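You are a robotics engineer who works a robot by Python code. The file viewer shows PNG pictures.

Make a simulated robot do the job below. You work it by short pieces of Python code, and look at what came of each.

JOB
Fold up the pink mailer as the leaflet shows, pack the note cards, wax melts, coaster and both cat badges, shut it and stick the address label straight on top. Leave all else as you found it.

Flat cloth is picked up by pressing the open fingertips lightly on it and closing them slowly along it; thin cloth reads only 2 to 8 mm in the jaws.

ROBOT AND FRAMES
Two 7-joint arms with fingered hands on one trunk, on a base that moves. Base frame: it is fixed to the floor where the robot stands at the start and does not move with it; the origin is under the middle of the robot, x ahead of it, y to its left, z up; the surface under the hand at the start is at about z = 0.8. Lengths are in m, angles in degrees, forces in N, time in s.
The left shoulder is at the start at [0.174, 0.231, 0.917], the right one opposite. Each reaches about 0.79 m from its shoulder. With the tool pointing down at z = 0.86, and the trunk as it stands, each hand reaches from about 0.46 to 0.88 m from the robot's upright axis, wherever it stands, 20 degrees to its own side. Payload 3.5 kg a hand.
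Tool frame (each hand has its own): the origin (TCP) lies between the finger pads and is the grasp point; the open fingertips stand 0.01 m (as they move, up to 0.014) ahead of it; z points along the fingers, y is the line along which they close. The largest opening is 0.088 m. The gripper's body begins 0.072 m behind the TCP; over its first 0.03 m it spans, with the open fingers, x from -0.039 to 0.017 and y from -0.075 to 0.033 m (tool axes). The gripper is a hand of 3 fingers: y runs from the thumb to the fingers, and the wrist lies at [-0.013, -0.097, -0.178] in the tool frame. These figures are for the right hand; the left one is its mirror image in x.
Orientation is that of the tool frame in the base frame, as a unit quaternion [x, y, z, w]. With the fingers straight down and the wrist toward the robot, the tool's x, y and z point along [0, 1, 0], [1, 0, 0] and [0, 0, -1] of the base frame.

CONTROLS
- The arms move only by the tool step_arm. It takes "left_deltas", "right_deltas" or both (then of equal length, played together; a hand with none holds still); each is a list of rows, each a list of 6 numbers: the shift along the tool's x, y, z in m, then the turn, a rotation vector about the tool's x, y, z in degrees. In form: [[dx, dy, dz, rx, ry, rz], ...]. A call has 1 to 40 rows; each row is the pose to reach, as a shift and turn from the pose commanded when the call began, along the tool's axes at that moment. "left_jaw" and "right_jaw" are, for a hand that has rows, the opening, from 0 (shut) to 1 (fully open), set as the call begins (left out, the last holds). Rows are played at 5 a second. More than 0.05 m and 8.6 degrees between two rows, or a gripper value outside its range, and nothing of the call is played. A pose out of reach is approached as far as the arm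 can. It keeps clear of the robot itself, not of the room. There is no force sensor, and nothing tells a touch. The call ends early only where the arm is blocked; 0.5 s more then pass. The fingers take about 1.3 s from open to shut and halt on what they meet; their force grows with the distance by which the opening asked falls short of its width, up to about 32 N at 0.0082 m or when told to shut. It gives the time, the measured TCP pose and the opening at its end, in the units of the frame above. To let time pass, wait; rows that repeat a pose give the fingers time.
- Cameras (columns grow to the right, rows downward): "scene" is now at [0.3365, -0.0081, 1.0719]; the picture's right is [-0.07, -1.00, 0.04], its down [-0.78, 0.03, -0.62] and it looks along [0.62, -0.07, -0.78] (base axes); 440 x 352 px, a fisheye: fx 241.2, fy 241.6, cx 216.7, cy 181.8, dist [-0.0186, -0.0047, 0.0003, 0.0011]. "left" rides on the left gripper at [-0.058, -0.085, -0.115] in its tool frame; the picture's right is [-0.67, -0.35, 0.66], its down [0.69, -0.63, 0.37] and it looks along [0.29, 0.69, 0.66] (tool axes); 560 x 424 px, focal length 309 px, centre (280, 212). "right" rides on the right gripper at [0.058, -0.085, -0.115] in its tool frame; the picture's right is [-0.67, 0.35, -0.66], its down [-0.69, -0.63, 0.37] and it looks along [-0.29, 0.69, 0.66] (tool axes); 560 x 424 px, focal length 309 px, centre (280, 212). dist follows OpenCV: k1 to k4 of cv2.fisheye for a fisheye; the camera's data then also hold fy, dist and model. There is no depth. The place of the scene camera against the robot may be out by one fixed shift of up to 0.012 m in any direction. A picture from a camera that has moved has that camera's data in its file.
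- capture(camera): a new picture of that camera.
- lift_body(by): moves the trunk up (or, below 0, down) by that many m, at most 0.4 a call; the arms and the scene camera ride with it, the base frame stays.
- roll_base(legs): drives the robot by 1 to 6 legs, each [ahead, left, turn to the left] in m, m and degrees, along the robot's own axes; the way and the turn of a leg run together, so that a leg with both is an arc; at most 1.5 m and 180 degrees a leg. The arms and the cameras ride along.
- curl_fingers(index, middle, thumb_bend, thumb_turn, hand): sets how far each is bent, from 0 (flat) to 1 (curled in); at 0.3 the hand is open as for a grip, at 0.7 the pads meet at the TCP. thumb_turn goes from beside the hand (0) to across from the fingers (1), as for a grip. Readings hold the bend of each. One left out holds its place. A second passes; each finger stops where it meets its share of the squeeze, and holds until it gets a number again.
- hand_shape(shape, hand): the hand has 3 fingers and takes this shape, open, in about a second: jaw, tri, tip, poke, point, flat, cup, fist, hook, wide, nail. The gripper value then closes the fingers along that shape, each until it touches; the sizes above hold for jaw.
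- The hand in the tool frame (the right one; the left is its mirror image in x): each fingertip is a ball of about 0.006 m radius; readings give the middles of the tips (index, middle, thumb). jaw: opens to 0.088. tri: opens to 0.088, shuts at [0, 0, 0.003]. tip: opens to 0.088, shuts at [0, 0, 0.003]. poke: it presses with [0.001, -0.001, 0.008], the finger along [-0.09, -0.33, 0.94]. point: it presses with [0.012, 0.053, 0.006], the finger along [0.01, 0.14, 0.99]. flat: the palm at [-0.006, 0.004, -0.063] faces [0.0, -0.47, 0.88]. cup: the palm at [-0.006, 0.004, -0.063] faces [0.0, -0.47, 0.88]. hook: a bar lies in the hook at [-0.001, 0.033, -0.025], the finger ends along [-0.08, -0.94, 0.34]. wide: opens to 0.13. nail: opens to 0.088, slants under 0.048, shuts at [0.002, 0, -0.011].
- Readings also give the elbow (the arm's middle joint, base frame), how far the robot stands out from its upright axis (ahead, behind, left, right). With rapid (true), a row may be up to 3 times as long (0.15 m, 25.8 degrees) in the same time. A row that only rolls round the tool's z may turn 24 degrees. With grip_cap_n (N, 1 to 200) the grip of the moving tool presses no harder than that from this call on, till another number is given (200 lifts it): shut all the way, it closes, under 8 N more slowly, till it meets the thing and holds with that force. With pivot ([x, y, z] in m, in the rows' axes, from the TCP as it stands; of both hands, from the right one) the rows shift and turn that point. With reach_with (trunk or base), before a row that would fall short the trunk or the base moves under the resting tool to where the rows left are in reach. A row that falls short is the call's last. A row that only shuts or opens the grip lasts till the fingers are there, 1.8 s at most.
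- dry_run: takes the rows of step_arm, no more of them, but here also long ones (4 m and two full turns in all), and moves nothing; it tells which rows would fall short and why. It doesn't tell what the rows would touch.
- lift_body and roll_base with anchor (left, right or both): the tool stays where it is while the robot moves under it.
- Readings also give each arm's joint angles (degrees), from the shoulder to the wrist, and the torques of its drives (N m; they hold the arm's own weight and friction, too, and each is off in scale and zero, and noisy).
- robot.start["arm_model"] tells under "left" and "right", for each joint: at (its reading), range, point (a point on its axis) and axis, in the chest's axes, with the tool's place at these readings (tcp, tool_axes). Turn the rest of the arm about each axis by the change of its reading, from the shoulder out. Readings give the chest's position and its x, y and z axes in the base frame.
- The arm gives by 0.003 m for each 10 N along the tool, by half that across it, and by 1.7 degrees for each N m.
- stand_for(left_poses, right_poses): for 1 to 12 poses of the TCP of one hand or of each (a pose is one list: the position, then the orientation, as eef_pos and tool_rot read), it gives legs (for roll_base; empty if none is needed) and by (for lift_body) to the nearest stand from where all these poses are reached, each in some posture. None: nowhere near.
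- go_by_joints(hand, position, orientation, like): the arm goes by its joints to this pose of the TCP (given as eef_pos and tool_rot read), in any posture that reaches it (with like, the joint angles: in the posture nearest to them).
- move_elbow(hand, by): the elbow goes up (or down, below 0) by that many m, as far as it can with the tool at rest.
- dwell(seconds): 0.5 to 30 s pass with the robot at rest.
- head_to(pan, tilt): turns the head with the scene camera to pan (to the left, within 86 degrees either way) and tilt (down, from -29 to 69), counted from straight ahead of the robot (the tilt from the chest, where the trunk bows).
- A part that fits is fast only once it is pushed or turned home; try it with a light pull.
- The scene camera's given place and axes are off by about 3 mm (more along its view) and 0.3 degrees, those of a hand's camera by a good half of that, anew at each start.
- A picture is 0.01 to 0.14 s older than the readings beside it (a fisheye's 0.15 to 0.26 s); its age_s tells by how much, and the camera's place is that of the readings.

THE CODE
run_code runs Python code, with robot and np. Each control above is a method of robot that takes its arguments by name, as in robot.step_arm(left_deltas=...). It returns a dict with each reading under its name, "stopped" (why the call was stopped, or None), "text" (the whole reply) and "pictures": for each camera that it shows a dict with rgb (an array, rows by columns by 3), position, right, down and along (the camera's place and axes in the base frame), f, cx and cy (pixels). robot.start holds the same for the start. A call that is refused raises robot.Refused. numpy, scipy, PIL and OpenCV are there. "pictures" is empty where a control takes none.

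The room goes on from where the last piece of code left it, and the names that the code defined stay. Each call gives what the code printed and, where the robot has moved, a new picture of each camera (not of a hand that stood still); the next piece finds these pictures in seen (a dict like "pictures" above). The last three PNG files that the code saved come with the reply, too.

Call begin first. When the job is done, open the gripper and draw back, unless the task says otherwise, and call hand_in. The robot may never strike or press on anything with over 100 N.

Request:
begin()

```text
The code runs in /workdir/runs/start0.
time_s: 0.0
left_eef_pos: [0.5108, 0.2342, 0.9921]
left_tool_rot: [0.707, 0.707, 0.0, 0.0]
left_opening: 0.0878
left_shape: jaw
left_bend: [0.3, 0.3, 0.3, 0.97]
left_fingertips: [[-0.0051, 0.0495, 0.0019], [0.0088, 0.05, 0.0029], [-0.0002, -0.0509, 0.001]]
left_joint angles: [122.8, 88.3, -42.0, 119.3, 142.3, -131.5, 108.9]
left_joint torques: [7.74, 1.21, 4.23, -2.81, -0.28, -0.07, 0.05]
left_elbow: [0.3242, 0.4747, 1.0219]
right_eef_pos: [0.464, -0.1677, 1.0494]
right_tool_rot: [0.707, 0.707, -0.001, -0.001]
right_opening: 0.0876
right_shape: jaw
right_bend: [0.3, 0.3, 0.3, 0.97]
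right_fingertips: [[0.0044, 0.0492, 0.0019], [-0.009, 0.0505, 0.0029], [0.0, -0.0495, 0.0008]]
right_joint angles: [155.6, 80.4, -66.4, 115.4, -124.2, 133.0, -157.8]
right_joint torques: [6.16, -2.06, 4.89, -2.3, -0.36, -0.22, 0.09]
right_elbow: [0.3231, -0.4321, 1.094]
trunk travel left (down, up): [-0.025, 0.43]
robot x, y, heading: [0.0021, 0.0011, 0.0]
stands out: [0.574, 0.249, 0.544, 0.497]
chest position: [0.1142, -0.0001, 0.9149]
chest axes: [[0.8841, -0.0001, -0.4674], [0.0, 1.0, -0.0002], [0.4674, 0.0002, 0.8841]]
head pan, tilt: [-4.6, 23.7]
at 0 s; pictures: scene, right, left
```

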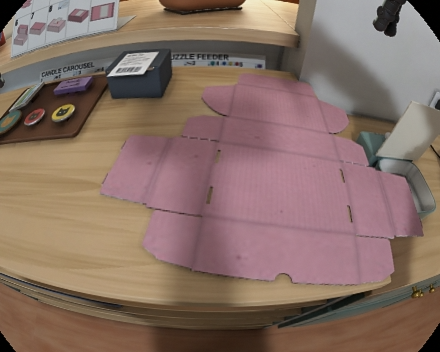

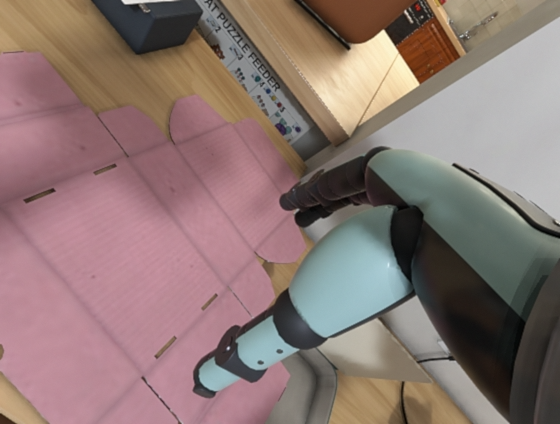

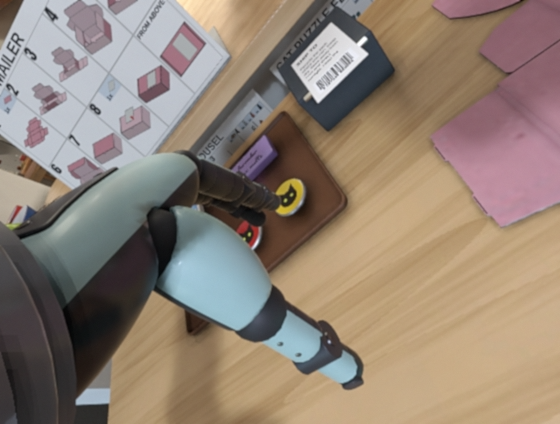

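```python
import numpy as np, cv2, time, os
from PIL import Image
s=robot.start
print(s.keys())
for k,v in s['pictures'].items():
    print(k,{a:(b if a!='rgb' else b.shape) for a,b in v.items()})
print(s['arm_model'])
def save(img,name,scale=2):
    im=Image.fromarray(img)
    im=im.resize((int(im.width*scale),int(im.height*scale)),Image.LANCZOS)
    im.save(name)
save(s['pictures']['scene']['rgb'],'a.png',3)
save(s['pictures']['left']['rgb'],'b.png',2.5)
print(os.listdir('.'))
```

```text
dict_keys(['stopped', 'text', 'time_s', 'left_eef_pos', 'left_tool_rot', 'left_opening', 'left_shape', 'left_bend', 'left_fingertips', 'left_joint angles', 'left_joint torques', 'left_elbow', 'right_eef_pos', 'right_tool_rot', 'right_opening', 'right_shape', 'right_bend', 'right_fingertips', 'right_joint angles', 'right_joint torques', 'right_elbow', 'trunk travel left (down, up)', 'robot x, y, heading', 'stands out', 'chest position', 'chest axes', 'head pan, tilt', 'pictures', 'arm_model'])
scene {'position': array([ 0.3365, -0.0081,  1.0719]), 'right': array([-0.0707, -0.9968,  0.0376]), 'down': array([-0.7826,  0.0321, -0.6217]), 'along': array([ 0.6185, -0.0734, -0.7823]), 'f': 241.2, 'cx': 216.7, 'cy': 181.8, 'fy': 241.6, 'dist': array([-0.0186, -0.0047,  0.0003,  0.0011]), 'model': 'fisheye', 'age_s': 0.179, 'rgb': (352, 440, 3)}
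right {'position': array([ 0.3785, -0.1082,  1.1635]), 'right': array([ 0.3487, -0.6708,  0.6545]), 'down': array([-0.6315, -0.6842, -0.3648]), 'along': array([ 0.6926, -0.2861, -0.6622]), 'f': 309.2, 'cx': 280.0, 'cy': 212.0, 'age_s': 0.082, 'rgb': (424, 560, 3)}
left {'position': array([0.4252, 0.1758, 1.1076]), 'right': array([-0.3496, -0.6692, -0.6556]), 'down': array([-0.6303,  0.6857, -0.3639]), 'along': array([ 0.6932,  0.2861, -0.6616]), 'f': 309.2, 'cx': 280.0, 'cy': 212.0, 'age_s': 0.111, 'rgb': (424, 560, 3)}
{'left': {'at': [122.84, 88.28, -41.96, 119.26, 142.35, -131.51, 108.85], 'range': [[-66.0, 170.0], [-23.0, 147.0], [-147.0, 147.0], [2.0, 144.0], [-164.0, 164.0], [-164.0, 164.0], [-172.0, 172.0]], 'point': [[0.0351, 0.1728, -0.0004], [0.0516, 0.2311, 0.0291], [0.076, 0.3081, 0.0696], [0.1365, 0.4734, 0.1891], [0.1428, 0.4104, 0.2613], [0.1382, 0.2459, 0.3646], [0.1881, 0.2459, 0.3415]], 'axis': [[0.0016, -0.9553, -0.2957], [-0.5464, -0.2485, 0.7998], [-0.2699, -0.8518, -0.449], [0.9549, -0.1768, -0.2385], [0.0239, 0.8465, -0.5318], [-0.7993, 0.2791, -0.5323], [-0.9069, -0.0012, 0.4214]], 'slides': [False, False, False, False, False, False, False], 'tcp': [0.3074, 0.2334, 0.2533], 'tool_axes': [[-0.0011, 1.0, 0.0004], [0.8823, 0.0008, 0.4706], [0.4706, 0.0008, -0.8823]]}, 'right': {'at': [155.6, 80.42, -66.45, 115.39, -124.16, 132.98, -157.85], 'range': [[-66.0, 170.0], [-23.0, 147.0], [-147.0, 147.0], [2.0, 144.0], [-164.0, 164.0], [-164.0, 164.0], [-172.0, 172.0]], 'point': [[0.0351, -0.1732, -0.0005], [0.0431, -0.2294, 0.0359], [0.0597, -0.2955, 0.0952], [0.0973, -0.4306, 0.2552], [0.0921, -0.3579, 0.3176], [0.0717, -0.1804, 0.3942], [0.1215, -0.1804, 0.371]], 'axis': [[-0.0014, -0.9554, 0.2953], [0.9127, -0.1219, -0.3901], [0.1828, -0.7318, 0.6565],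 [-0.9827, -0.1562, 0.0996], [-0.1052, 0.9131, 0.3939], [0.316, 0.8025, -0.5061], [0.9069, 0.0004, -0.4214]], 'slides': [False, False, False, False, False, False, False], 'tcp': [0.2408, -0.1676, 0.2829], 'tool_axes': [[0.0, 1.0, 0.001], [0.8823, -0.0005, 0.4706], [0.4706, 0.0009, -0.8823]]}}
['now.json', '.link', '.new', 'a.png', '.mark', '.shown', 'printed.txt', 'pics', 'b.png']
at 0 s; pictures: a.png, b.png
```

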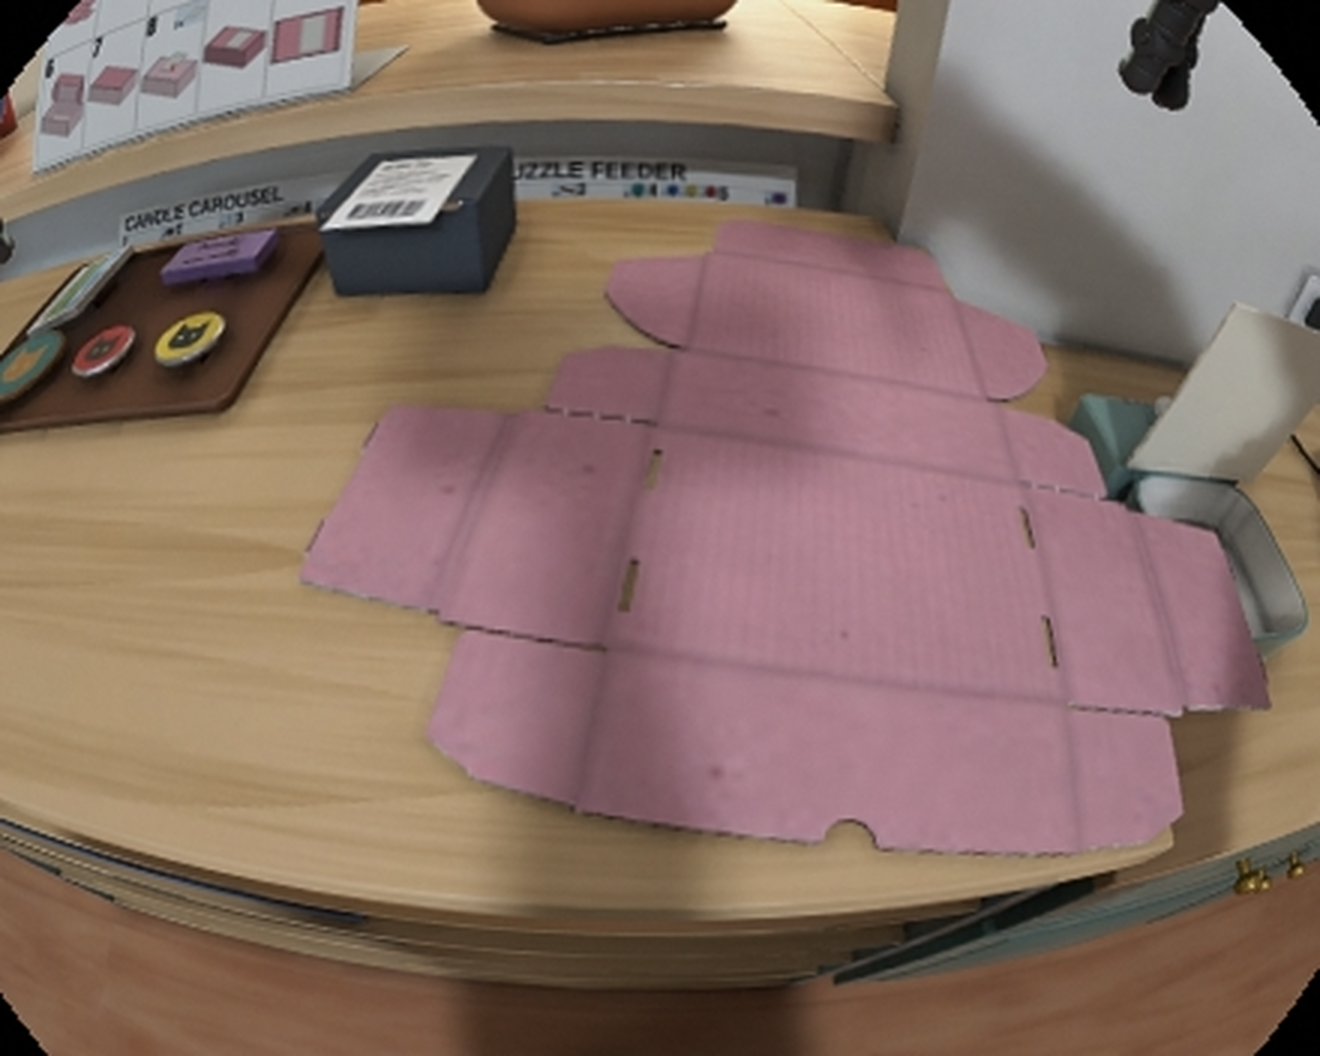

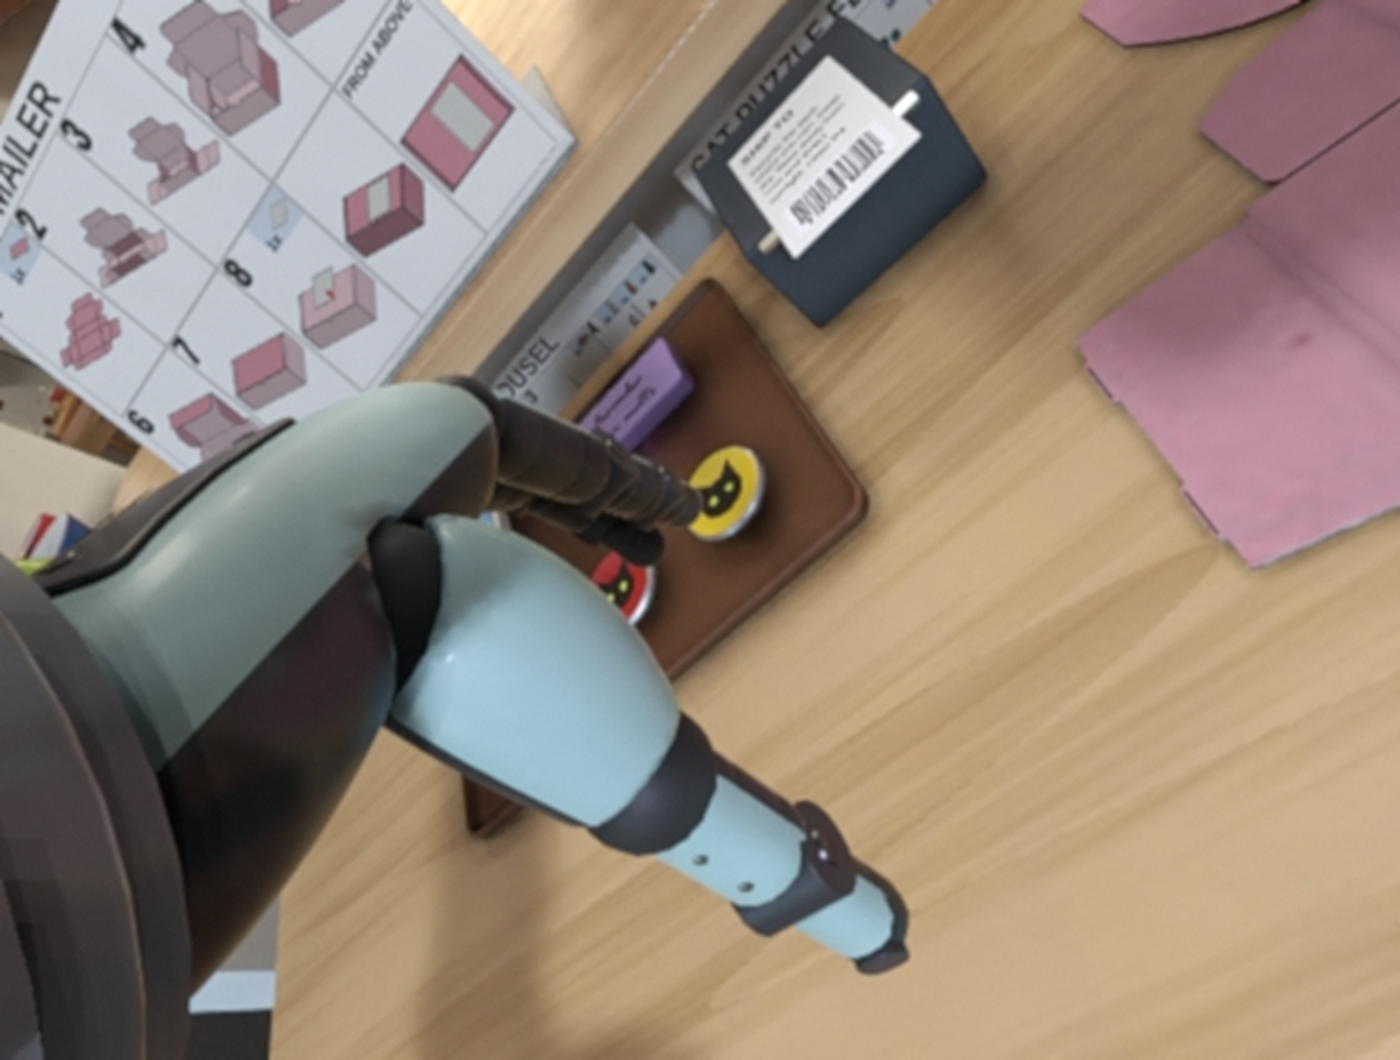

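```python
from scipy.spatial.transform import Rotation as Rot, Slerp
ST={'last':robot.start}
def upd(r):
    ST['last']={**ST['last'],**{k:v for k,v in r.items()}}
    if r.get('stopped'): print('STOPPED:',r['stopped'])
    return r
def cap(cam):
    r=robot.capture(camera=cam); upd(r)
    return r['pictures'][cam]
def ray(c,u,v):
    if c.get('model')=='fisheye':
        K=np.array([[c['f'],0,c['cx']],[0,c['fy'],c['cy']],[0,0,1.]])
        x=(u-c['cx'])/c['f']; y=(v-c['cy'])/c['fy']
        td=np.hypot(x,y); k=c['dist']; t=td
        for _ in range(20):
            t=td/(1+k[0]*t**2+k[1]*t**4+k[2]*t**6+k[3]*t**8)
        s_=np.sin(t)/max(td,1e-9)
        d=np.array([x*s_,y*s_,np.cos(t)])
    else:
        d=np.array([(u-c['cx'])/c['f'],(v-c['cy'])/c['f'],1.])
    w=d[0]*np.array(c['right'])+d[1]*np.array(c['down'])+d[2]*np.array(c['along'])
    return w/np.linalg.norm(w)
def onz(c,u,v,z):
    d=ray(c,u,v); p=np.array(c['position'])
    return p+d*(z-p[2])/d[2]
def proj(c,P):
    P=np.asarray(P,float); q=P-np.array(c['position'])
    x=q@np.array(c['right']); y=q@np.array(c['down']); z=q@np.array(c['along'])
    if c.get('model')=='fisheye':
        r=np.hypot(x,y); t=np.arctan2(r,z); k=c['dist']
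        td=t*(1+k[0]*t**2+k[1]*t**4+k[2]*t**6+k[3]*t**8)
        sc=td/np.maximum(r,1e-9)
        return np.stack([c['cx']+c['f']*x*sc,c['cy']+c['fy']*y*sc],-1)
    z=np.where(z<1e-3,1e-3,z)
    return np.stack([c['cx']+c['f']*x/z,c['cy']+c['f']*y/z],-1)
def tri(obs):
    A=np.zeros((3,3)); b=np.zeros(3)
    for c,u,v in obs:
        d=ray(c,u,v); M=np.eye(3)-np.outer(d,d); A+=M; b+=M@np.array(c['position'])
    P=np.linalg.solve(A,b)
    return P,[np.round(proj(c,P)-[u,v],1) for c,u,v in obs]
def rectify(c,O,ex,ey,w,h,res):
    # image with top-left O, columns along ex, rows along ey
    us=np.arange(int(w/res))*res; vs=np.arange(int(h/res))*res
    P=np.array(O)[None,None]+us[None,:,None]*np.array(ex)[None,None]+vs[:,None,None]*np.array(ey)[None,None]
    uv=proj(c,P).astype(np.float32)
    return cv2.remap(c['rgb'],uv[...,0],uv[...,1],cv2.INTER_CUBIC)
def topview(c,z,x0,x1,y0,y1,res=0.0007,grid=0.05,name=None):
    img=rectify(c,[x1,y1,z],[0,-1,0],[-1,0,0],y1-y0,x1-x0,res).copy()
    if grid:
        ov=img.copy()
        for x in np.arange(np.ceil(x0/grid)*grid,x1,grid):
            r=int(round((x1-x)/res)); cv2.line(ov,(0,r),(img.shape[1],r),(0,255,255),1); cv2.putText(img,'%.2f'%x,(2,r-2),0,0.45,(0,0,255),1);cv2.putText(ov,'%.2f'%x,(2,r-2),0,0.45,(0,0,255),1)
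        for y in np.arange(np.ceil(y0/grid)*grid,y1,grid):
            q=int(round((y1-y)/res)); cv2.line(ov,(q,0),(q,img.shape[0]),(0,255,255),1); cv2.putText(img,'%.2f'%y,(q+2,12),0,0.45,(0,0,255),1);cv2.putText(ov,'%.2f'%y,(q+2,12),0,0.45,(0,0,255),1)
        img=cv2.addWeighted(img,0.7,ov,0.3,0)
    if name: Image.fromarray(img).save(name)
    return img
P0=robot.start['pictures']
r=upd(robot.head_to(pan=30,tilt=-5)); print(r['text'])
c1=cap('scene'); save(c1['rgb'],'a.png',3)
r=upd(robot.head_to(pan=-40,tilt=10))
c2=cap('scene'); save(c2['rgb'],'b.png',3)
topview(P0['scene'],0.8,0.3,0.95,-0.4,0.55,name='c.png')
```

```text
time_s: 1.4
left_eef_pos: [0.511, 0.2347, 0.9923]
left_tool_rot: [0.707, 0.708, 0.0, 0.0]
left_opening: 0.0878
left_shape: jaw
left_bend: [0.3, 0.3, 0.3, 0.97]
left_fingertips: [[-0.0051, 0.0495, 0.0019], [0.0088, 0.05, 0.0029], [-0.0002, -0.0509, 0.001]]
left_joint angles: [122.8, 88.3, -42.0, 119.1, 142.4, -131.5, 108.7]
left_joint torques: [7.87, 1.02, 3.91, -2.84, -0.31, -0.1, 0.0]
left_elbow: [0.3242, 0.4747, 1.0219]
right_eef_pos: [0.4642, -0.1674, 1.0489]
right_tool_rot: [0.707, 0.707, -0.001, -0.001]
right_opening: 0.0876
right_shape: jaw
right_bend: [0.3, 0.3, 0.3, 0.97]
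right_fingertips: [[0.0044, 0.0492, 0.0019], [-0.009, 0.0505, 0.0029], [0.0, -0.0495, 0.0008]]
right_joint angles: [155.5, 80.4, -66.4, 115.4, -124.1, 132.9, -157.8]
right_joint torques: [6.13, -1.9, 4.64, -2.4, -0.36, -0.18, 0.12]
right_elbow: [0.3231, -0.4321, 1.094]
trunk travel left (down, up): [-0.025, 0.43]
robot x, y, heading: [0.0021, 0.0011, 0.0]
stands out: [0.574, 0.249, 0.544, 0.497]
chest position: [0.1142, -0.0001, 0.9149]
chest axes: [[0.884, -0.0001, -0.4674], [0.0, 1.0, -0.0003], [0.4674, 0.0002, 0.884]]
head pan, tilt: [30.0, -5.1]
at 3 s; pictures: scene, a.png, b.png, c.png
```

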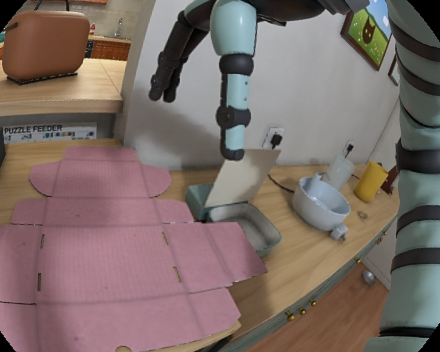

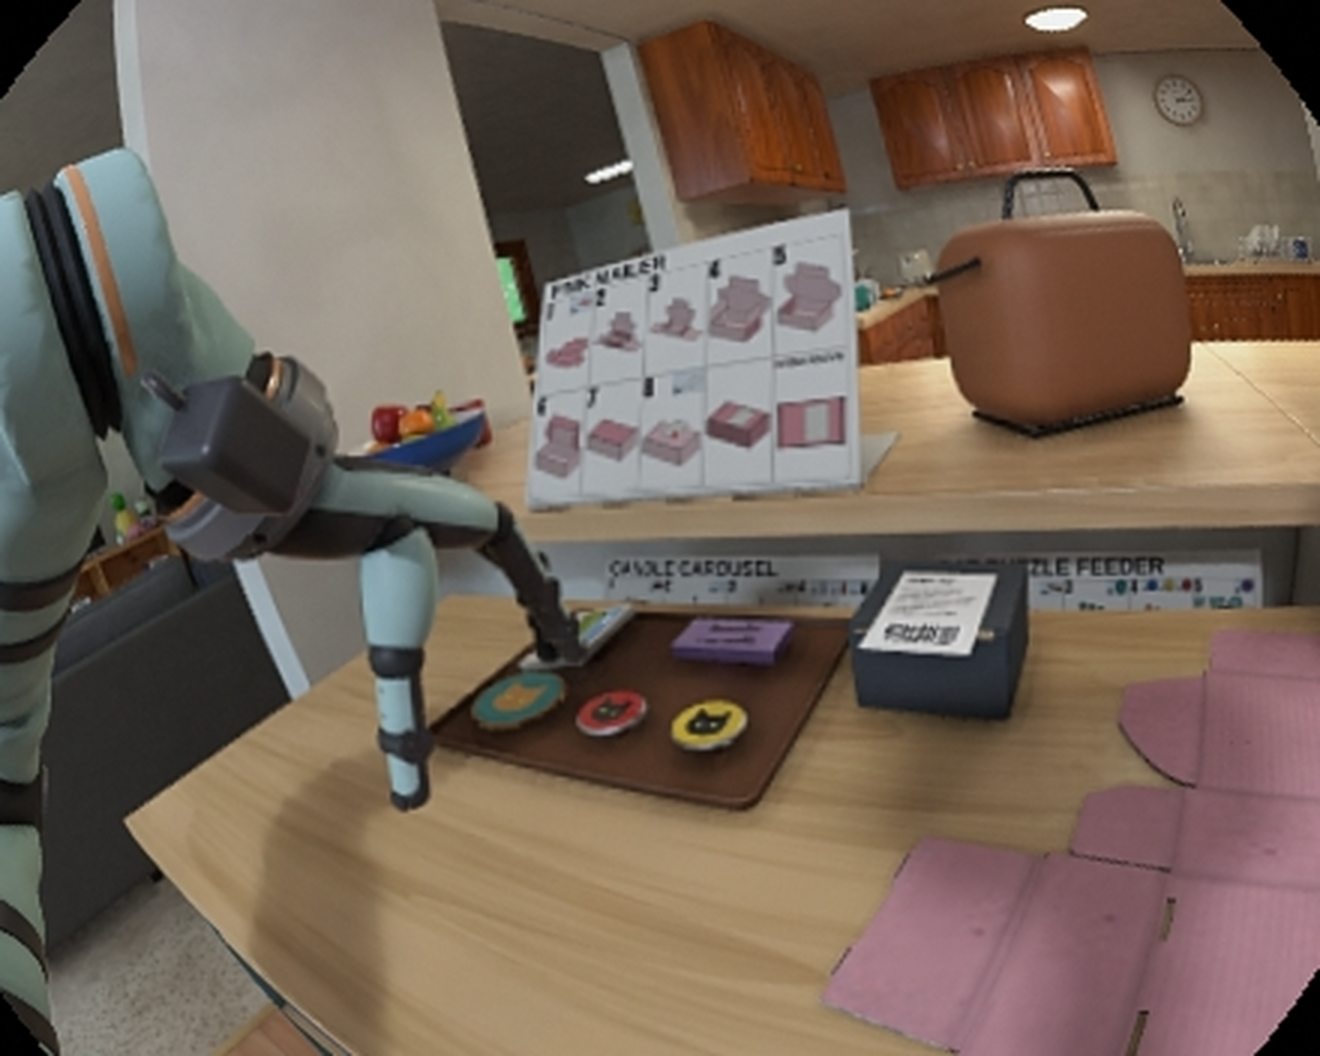

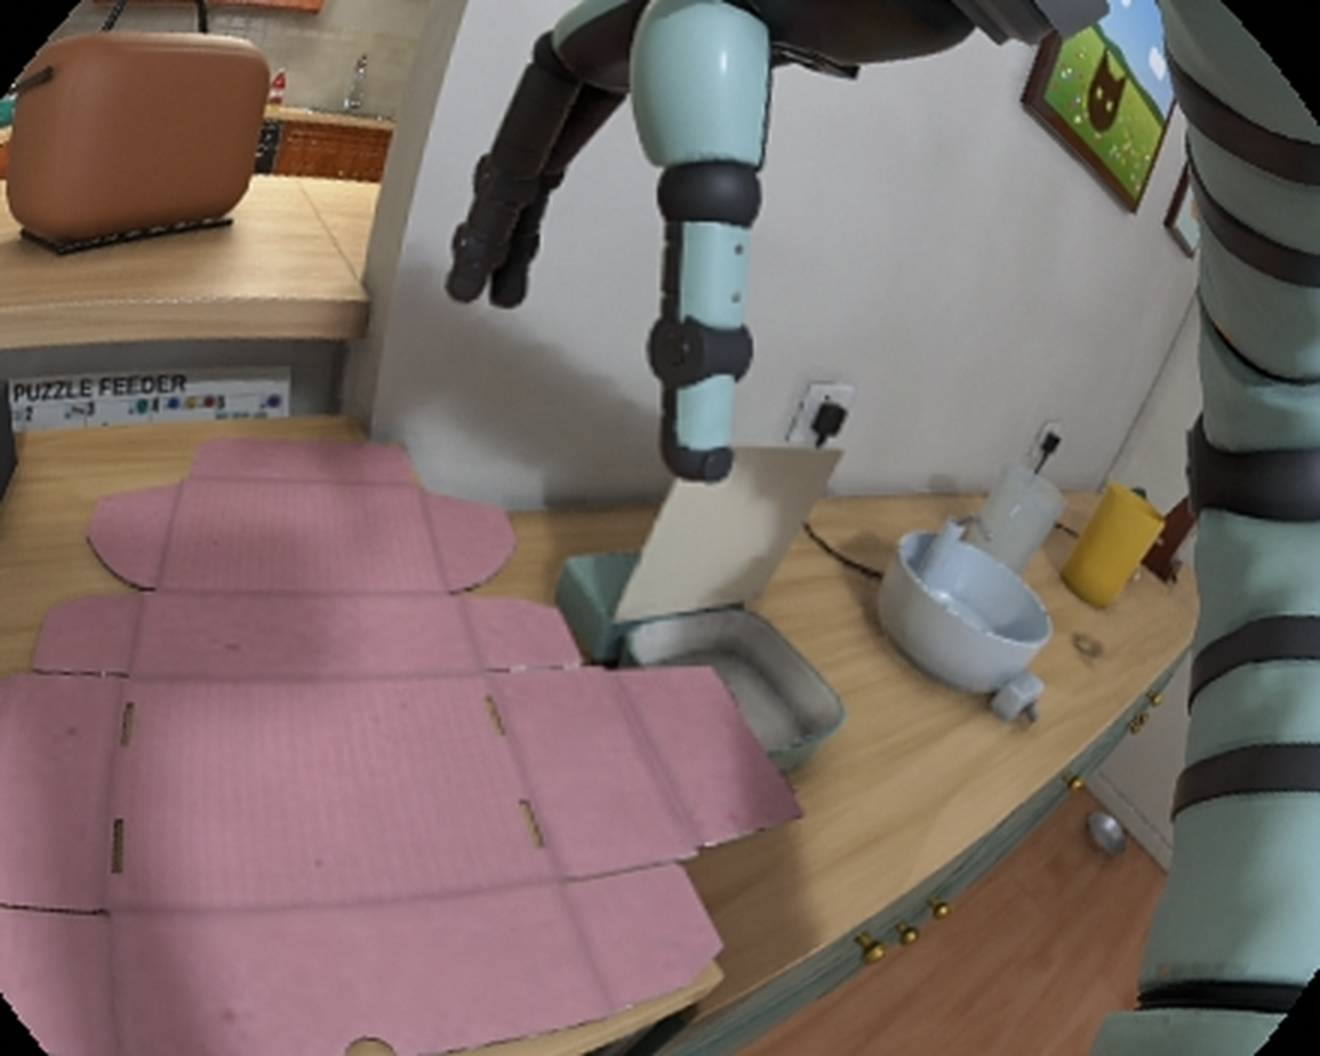

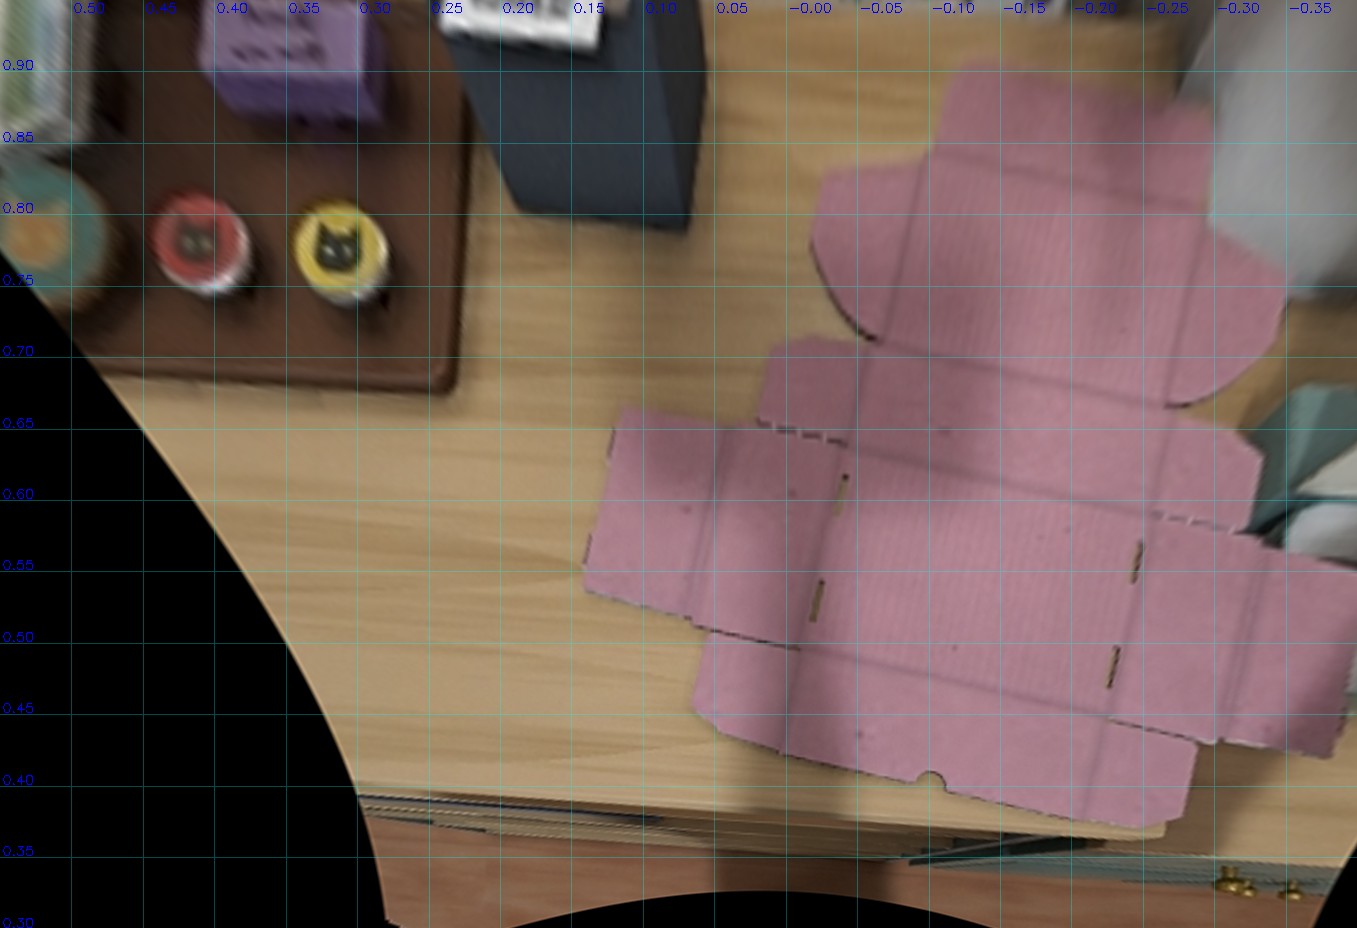

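```python
L=P0['left'];S=P0['scene'];R_=P0['right']
print('leaflet BR',tri([(L,578/2.5,143/2.5),(S,352/3,90/3),(c1,862/3,487/3)]))
print('yellow badge',tri([(L,724/2.5,493/2.5),(S,190/3,337/3),(c1,710/3,723/3)]))
print('left wing near corner',tri([(L,1255/2.5,566/2.5),(S,300/3,581/3),(c1,823/3,1001/3)]))
print('left wing far corner',tri([(L,1078/2.5,345/2.5),(S,392/3,406/3),(c1,920/3,840/3)]))
print('slot',tri([(R_,39,195),(S,629/3,585/3),(c2,118/3,846/3)]))
print('slot',tri([(R_,106,169),(S,654/3,469/3),(c2,127/3,723/3)]))
print('slot',tri([(R_,165,347),(S,1050/3,642/3),(c2,531/3,824/3)]))
print('slot',tri([(R_,210,302),(S,1027/3,527/3),(c2,495/3,715/3)]))
print('printer corner',tri([(L,822/2.5,326/2.5),(S,335/3,294/3),(c1,858/3,707/3)]))
print('printer corner',tri([(L,985/2.5,176/2.5),(S,485/3,291/3),(c1,1010/3,717/3)]))

def pose(h):
    l=ST['last']; return np.array(l[h+'_eef_pos'],float), Rot.from_quat(l[h+'_tool_rot'])
print(pose('left'))
import inspect
print([m for m in dir(robot) if not m.startswith('_')])
print(ST['last']['left_eef_pos'],ST['last']['left_tool_rot'])
```

```text
leaflet BR (array([0.96638889, 0.19963628, 0.91942288]), [array([-1.1, -1.7]), array([-0. ,  0.4]), array([-0.2,  0.7])])
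yellow badge (array([0.72400128, 0.27311577, 0.8301495 ]), [array([-0.5, -0.4]), array([-0.1, -0.4]), array([-0. ,  0.7])])
left wing near corner (array([0.53075877, 0.13398416, 0.80894392]), [array([1.3, 1.7]), array([ 0.9, -0.6]), array([-0.6, -0.5])])
left wing far corner (array([0.64782328, 0.10777714, 0.81180008]), [array([-0. , -0.2]), array([-0.3,  0.6]), array([ 0.2, -0.4])])
slot (array([ 0.51882738, -0.02237698,  0.8121195 ]), [array([-0.6, -2.4]), array([0.6, 0.8]), array([0.8, 0.1])])
slot (array([ 0.59001492, -0.03859161,  0.81144476]), [array([-0.8, -2.4]), array([0.5, 0.6]), array([1.1, 0.1])])
slot (array([ 0.47340991, -0.21671172,  0.81473084]), [array([-0.5, -1.5]), array([-0. ,  0.4]), array([ 1. , -0.2])])
slot (array([ 0.54385182, -0.23407024,  0.81353162]), [array([-0.3, -1.5]), array([0.2, 0.5]), array([ 0.8, -0.1])])
printer corner (array([0.77339829, 0.17554455, 0.81742571]), [array([0.2, 0.2]), array([0. , 0.1]), array([-0. , -0.3])])
printer corner (array([0.7699656 , 0.06399559, 0.81089859]), [array([ 0.1, -1. ]), array([0.6, 0.1]), array([-1. ,  0.3])])
(array([0.511 , 0.2346, 0.9923]), Rotation.from_matrix(array([[ 0.,  1.,  0.],
                            [ 1.,  0.,  0.],
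                            [ 0.,  0., -1.]])))
['Refused', 'start']
[0.511, 0.2346, 0.9923] [0.707, 0.707, 0.0, 0.0]
at 3 s; pictures: none, as the robot has not moved
```

```python
CMD={h:pose(h) for h in ('left','right')}
def sync(h=None):
    for k in ([h] if h else ['left','right']): CMD[k]=pose(k)
RD=Rot.from_matrix(np.array([[0,1,0],[1,0,0],[0,0,-1.]]).T)
def Rx(a): return Rot.from_euler('x',a,degrees=True)
def Ry(a): return Rot.from_euler('y',a,degrees=True)
def Rz(a): return Rot.from_euler('z',a,degrees=True)
def interp(p0,R0,wps,step,rstep):
    out=[]
    for p1,R1 in wps:
        p1=np.array(p1,float)
        if R1 is None: R1=R0
        rv=(R1*R0.inv()).as_rotvec()
        n=int(max(1,np.ceil(np.linalg.norm(p1-p0)/step-1e-6),np.ceil(np.degrees(np.linalg.norm(rv))/rstep-1e-6)))
        for i in range(1,n+1):
            t=i/n; out.append((p0+(p1-p0)*t,Rot.from_rotvec(rv*t)*R0))
        p0,R0=p1,R1
    return out
def rows_of(h,poses):
    p0,R0=CMD[h]
    return [list(map(float,np.r_[R0.inv().apply(p-p0),np.degrees((R0.inv()*R).as_rotvec())])) for p,R in poses]
def play(left=None,right=None,lj=None,rj=None,quiet=False,**kw):
    n=max(len(left or []),len(right or []))
    seqs={}
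    if left: seqs['left']=list(left)+[left[-1]]*(n-len(left))
    if right: seqs['right']=list(right)+[right[-1]]*(n-len(right))
    for i in range(0,n,40):
        a=dict(kw)
        for h in seqs: a[h+'_deltas']=rows_of(h,seqs[h][i:i+40])
        if lj is not None and i==0: a['left_jaw']=float(lj)
        if rj is not None and i==0: a['right_jaw']=float(rj)
        r=upd(robot.step_arm(**a))
        for h in seqs: CMD[h]=seqs[h][i:i+40][-1]
        bad=False
        for h in seqs:
            p,R=pose(h); e=p-CMD[h][0]; er=np.degrees((R*CMD[h][1].inv()).magnitude())
            if not quiet and (i+40>=n or r['stopped']): print(h,'at',p,'err mm',np.round(e*1000,1),'deg %.1f'%er,'open',r[h+'_opening'])
            if r['stopped'] or np.linalg.norm(e)>0.015 or er>6: bad=True
        if bad:
            print('!! short/blocked:',[l for l in r['text'].split('\n') if not (l.startswith('left_') or l.startswith('right_') or l.startswith('chest') or l.startswith('head') or l.startswith('stands') or l.startswith('trunk t') or l.startswith('robot x') or l.startswith('time_s'))])
            for h in seqs: sync(h)
            r['bad']=True
            return r
    r['bad']=False
    return r
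def mv(h,wps,step=0.03,rstep=7,jaw=None,**kw):
    if isinstance(wps,tuple): wps=[wps]
    ps=interp(*CMD[h],wps,step,rstep)
    return play(**{h:ps,('lj' if h=='left' else 'rj'):jaw},**kw)
def dry(h,wps):
    if isinstance(wps,tuple): wps=[wps]
    r=robot.dry_run(**{h+'_deltas':rows_of(h,[(np.array(p,float),R) for p,R in wps])})
    return r['text']
Rl=Ry(-20)*RD
print(dry('left',([0.74,0.30,1.04],Rl)))
r=mv('left',([0.74,0.30,1.04],Rl))
print(r['text'])
c=cap('left'); save(c['rgb'],'a.png',2.5)
```

```text
every row is in reach
left fingertips at the last pose, as now bent (base frame): [[0.784, 0.294, 1.056], [0.785, 0.308, 1.055], [0.691, 0.299, 1.023]]
left at [0.7394 0.298  1.0381] err mm [-0.6 -2.  -1.9] deg 0.2 open 0.0878
time_s: 5.6
left_eef_pos: [0.7394, 0.298, 1.0381]
left_tool_rot: [0.697, 0.696, 0.121, 0.122]
left_opening: 0.0878
left_shape: jaw
left_bend: [0.3, 0.3, 0.3, 0.97]
left_fingertips: [[-0.0051, 0.0495, 0.0019], [0.0088, 0.05, 0.0029], [-0.0002, -0.0509, 0.001]]
left_joint angles: [112.0, 65.7, -26.7, 78.0, 88.9, -107.2, 59.2]
left_joint torques: [11.87, 4.29, 4.07, 0.96, -0.28, 0.23, 0.09]
left_elbow: [0.4121, 0.41, 0.9653]
right_eef_pos: [0.464, -0.168, 1.0496]
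right_tool_rot: [0.707, 0.707, -0.001, -0.001]
right_opening: 0.0877
right_shape: jaw
right_bend: [0.3, 0.3, 0.3, 0.97]
right_fingertips: [[0.0044, 0.0492, 0.0019], [-0.009, 0.0505, 0.0029], [0.0, -0.0495, 0.0008]]
right_joint angles: [156.9, 80.3, -66.7, 114.8, -124.4, 133.9, -158.7]
right_joint torques: [5.79, -1.6, 4.82, -2.53, -0.28, -0.27, 0.12]
right_elbow: [0.3228, -0.4274, 1.0931]
left joints allow a turn about the tool's z of: [70.0, -100.0]
trunk travel left (down, up): [-0.025, 0.43]
robot x, y, heading: [0.0021, 0.0011, 0.0]
stands out: [0.796, 0.249, 0.486, 0.496]
chest position: [0.1163, 0.0005, 0.9111]
chest axes: [[0.8807, -0.0001, -0.4737], [0.0, 1.0, -0.0002], [0.4737, 0.0002, 0.8807]]
head pan, tilt: [-40.1, 10.0]
at 6 s; pictures: scene, left, a.png
```

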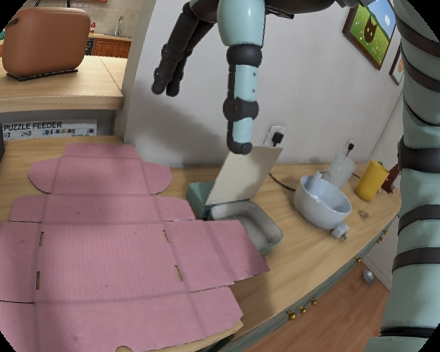

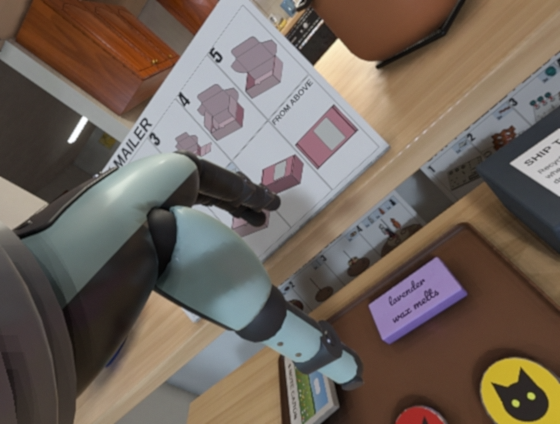

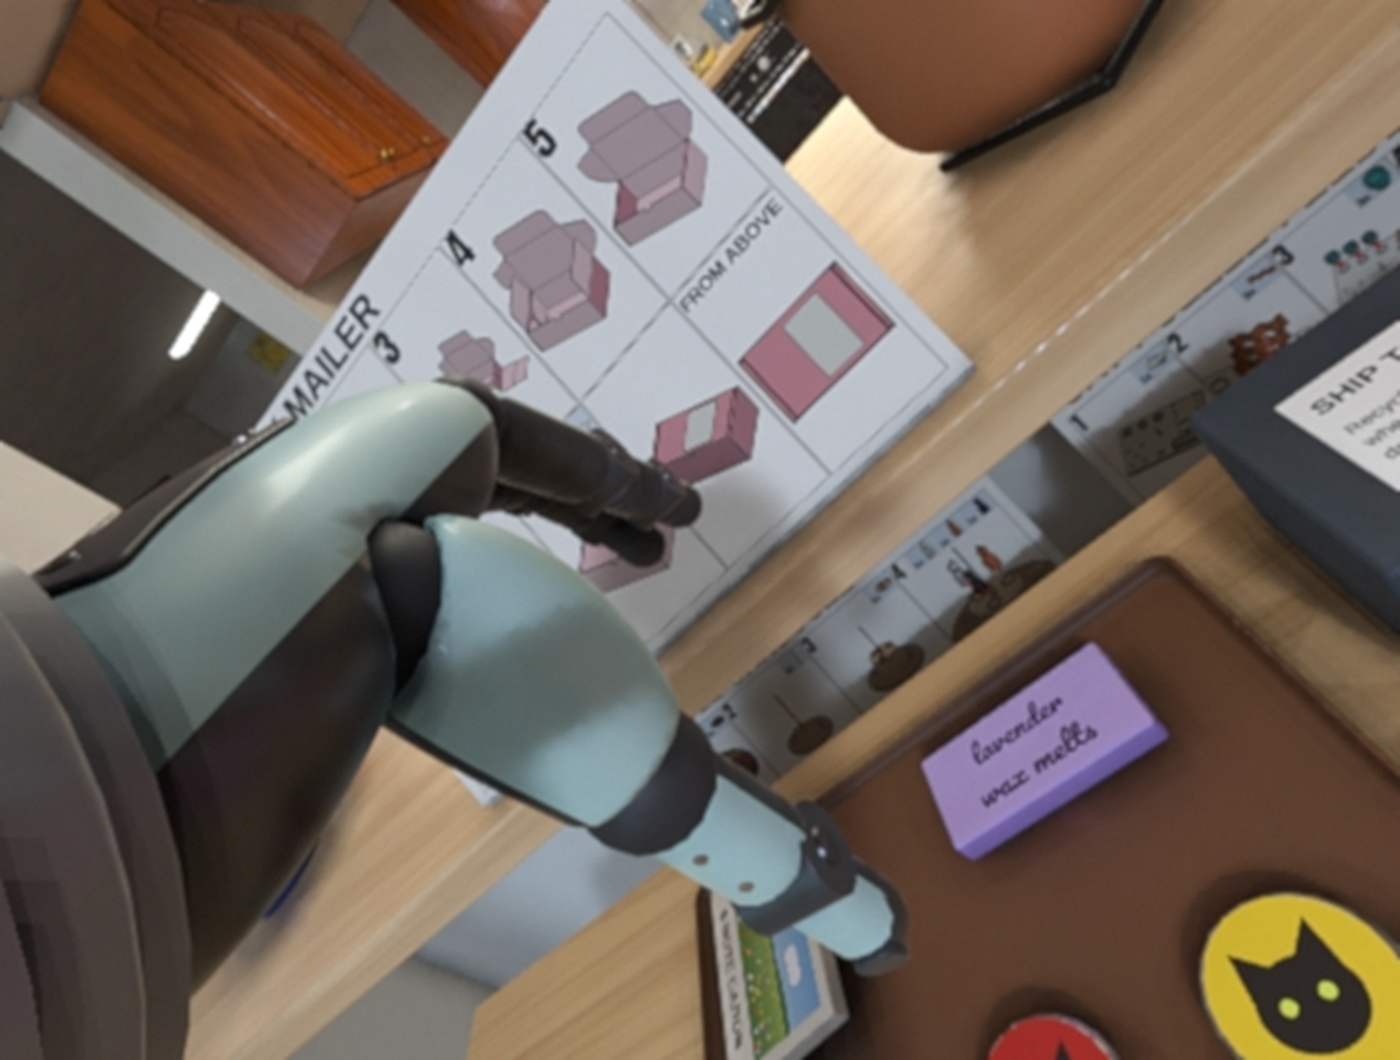

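```python
cA=c
print('BR',tri([(L,578/2.5,143/2.5),(cA,972/2.5,370/2.5),(c1,862/3,487/3)]))
Rl=Rz(10)*Ry(-35)*RD
print(dry('left',([0.83,0.50,1.05],Rl)))
r=mv('left',([0.83,0.50,1.05],Rl))
cB=cap('left'); save(cB['rgb'],'a.png',2.5)
```

```text
BR (array([0.98476398, 0.20290694, 0.91256291]), [array([-1.8, -0.3]), array([ 0.7, -0.7]), array([0.2, 0.9])])
every row is in reach
left fingertips at the last pose, as now bent (base frame): [[0.869, 0.501, 1.078], [0.868, 0.516, 1.077], [0.787, 0.492, 1.022]]
left at [0.8282 0.5005 1.0488] err mm [-1.8  0.5 -1.2] deg 0.3 open 0.0878
at 8 s; pictures: scene, left, a.png
```

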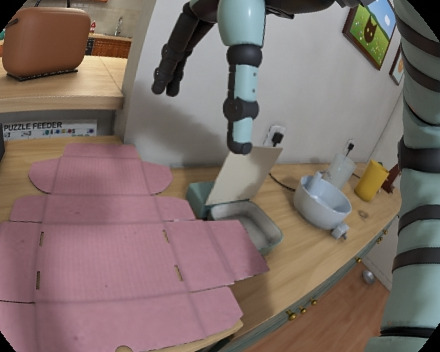

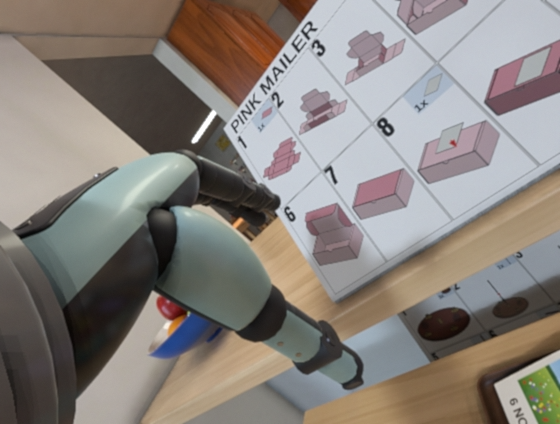

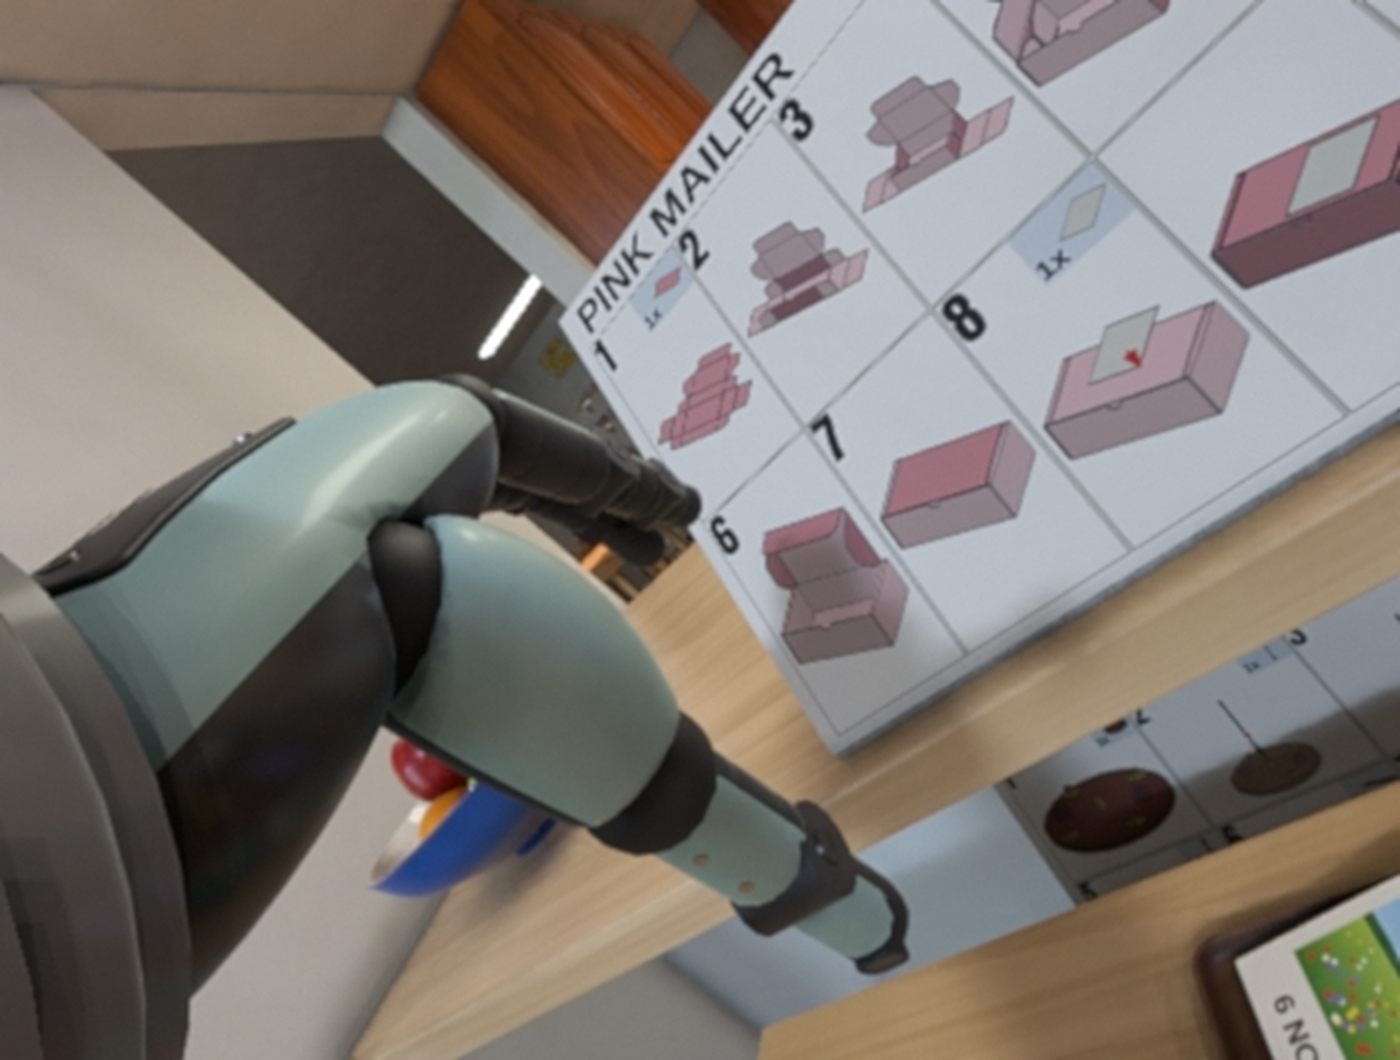

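```python
BL=tri([(cB,841/2.5,757/2.5),(cA,487/2.5,805/2.5),(c1,531/3,510/3)]);print(BL)
TL=tri([(cB,560/2.5,322/2.5),(c1,545/3,281/3)]);print(TL)
BR=np.array([0.9848,0.2029,0.9126]);BL=BL[0];TL=TL[0]
ex=(BR-BL)/np.linalg.norm(BR-BL); ey=BL-TL; ey-=ex*(ey@ex); hh=np.linalg.norm(ey); ey/=hh
print(np.linalg.norm(BR-BL),hh)
O=BL-ey*hh-0.01*ex-0.01*ey
Image.fromarray(rectify(cB,O,ex,ey,0.36,hh+0.02,0.00022)).save('a.png')
Image.fromarray(rectify(cA,O+0.15*ex,ex,ey,0.3,hh+0.02,0.00022)).save('b.png')
LF=(O,ex,ey,hh)
```

```text
(array([1.01089302, 0.61768089, 0.91331374]), [array([-0.9, -0.2]), array([1.3, 0.7]), array([-0. , -0.4])])
(array([1.16430858, 0.61279318, 1.1795837 ]), [array([-3.7, -1.3]), array([0.9, 1.1])])
0.41560141992883753 0.30729912818825195
at 8 s; pictures: a.png, b.png
```

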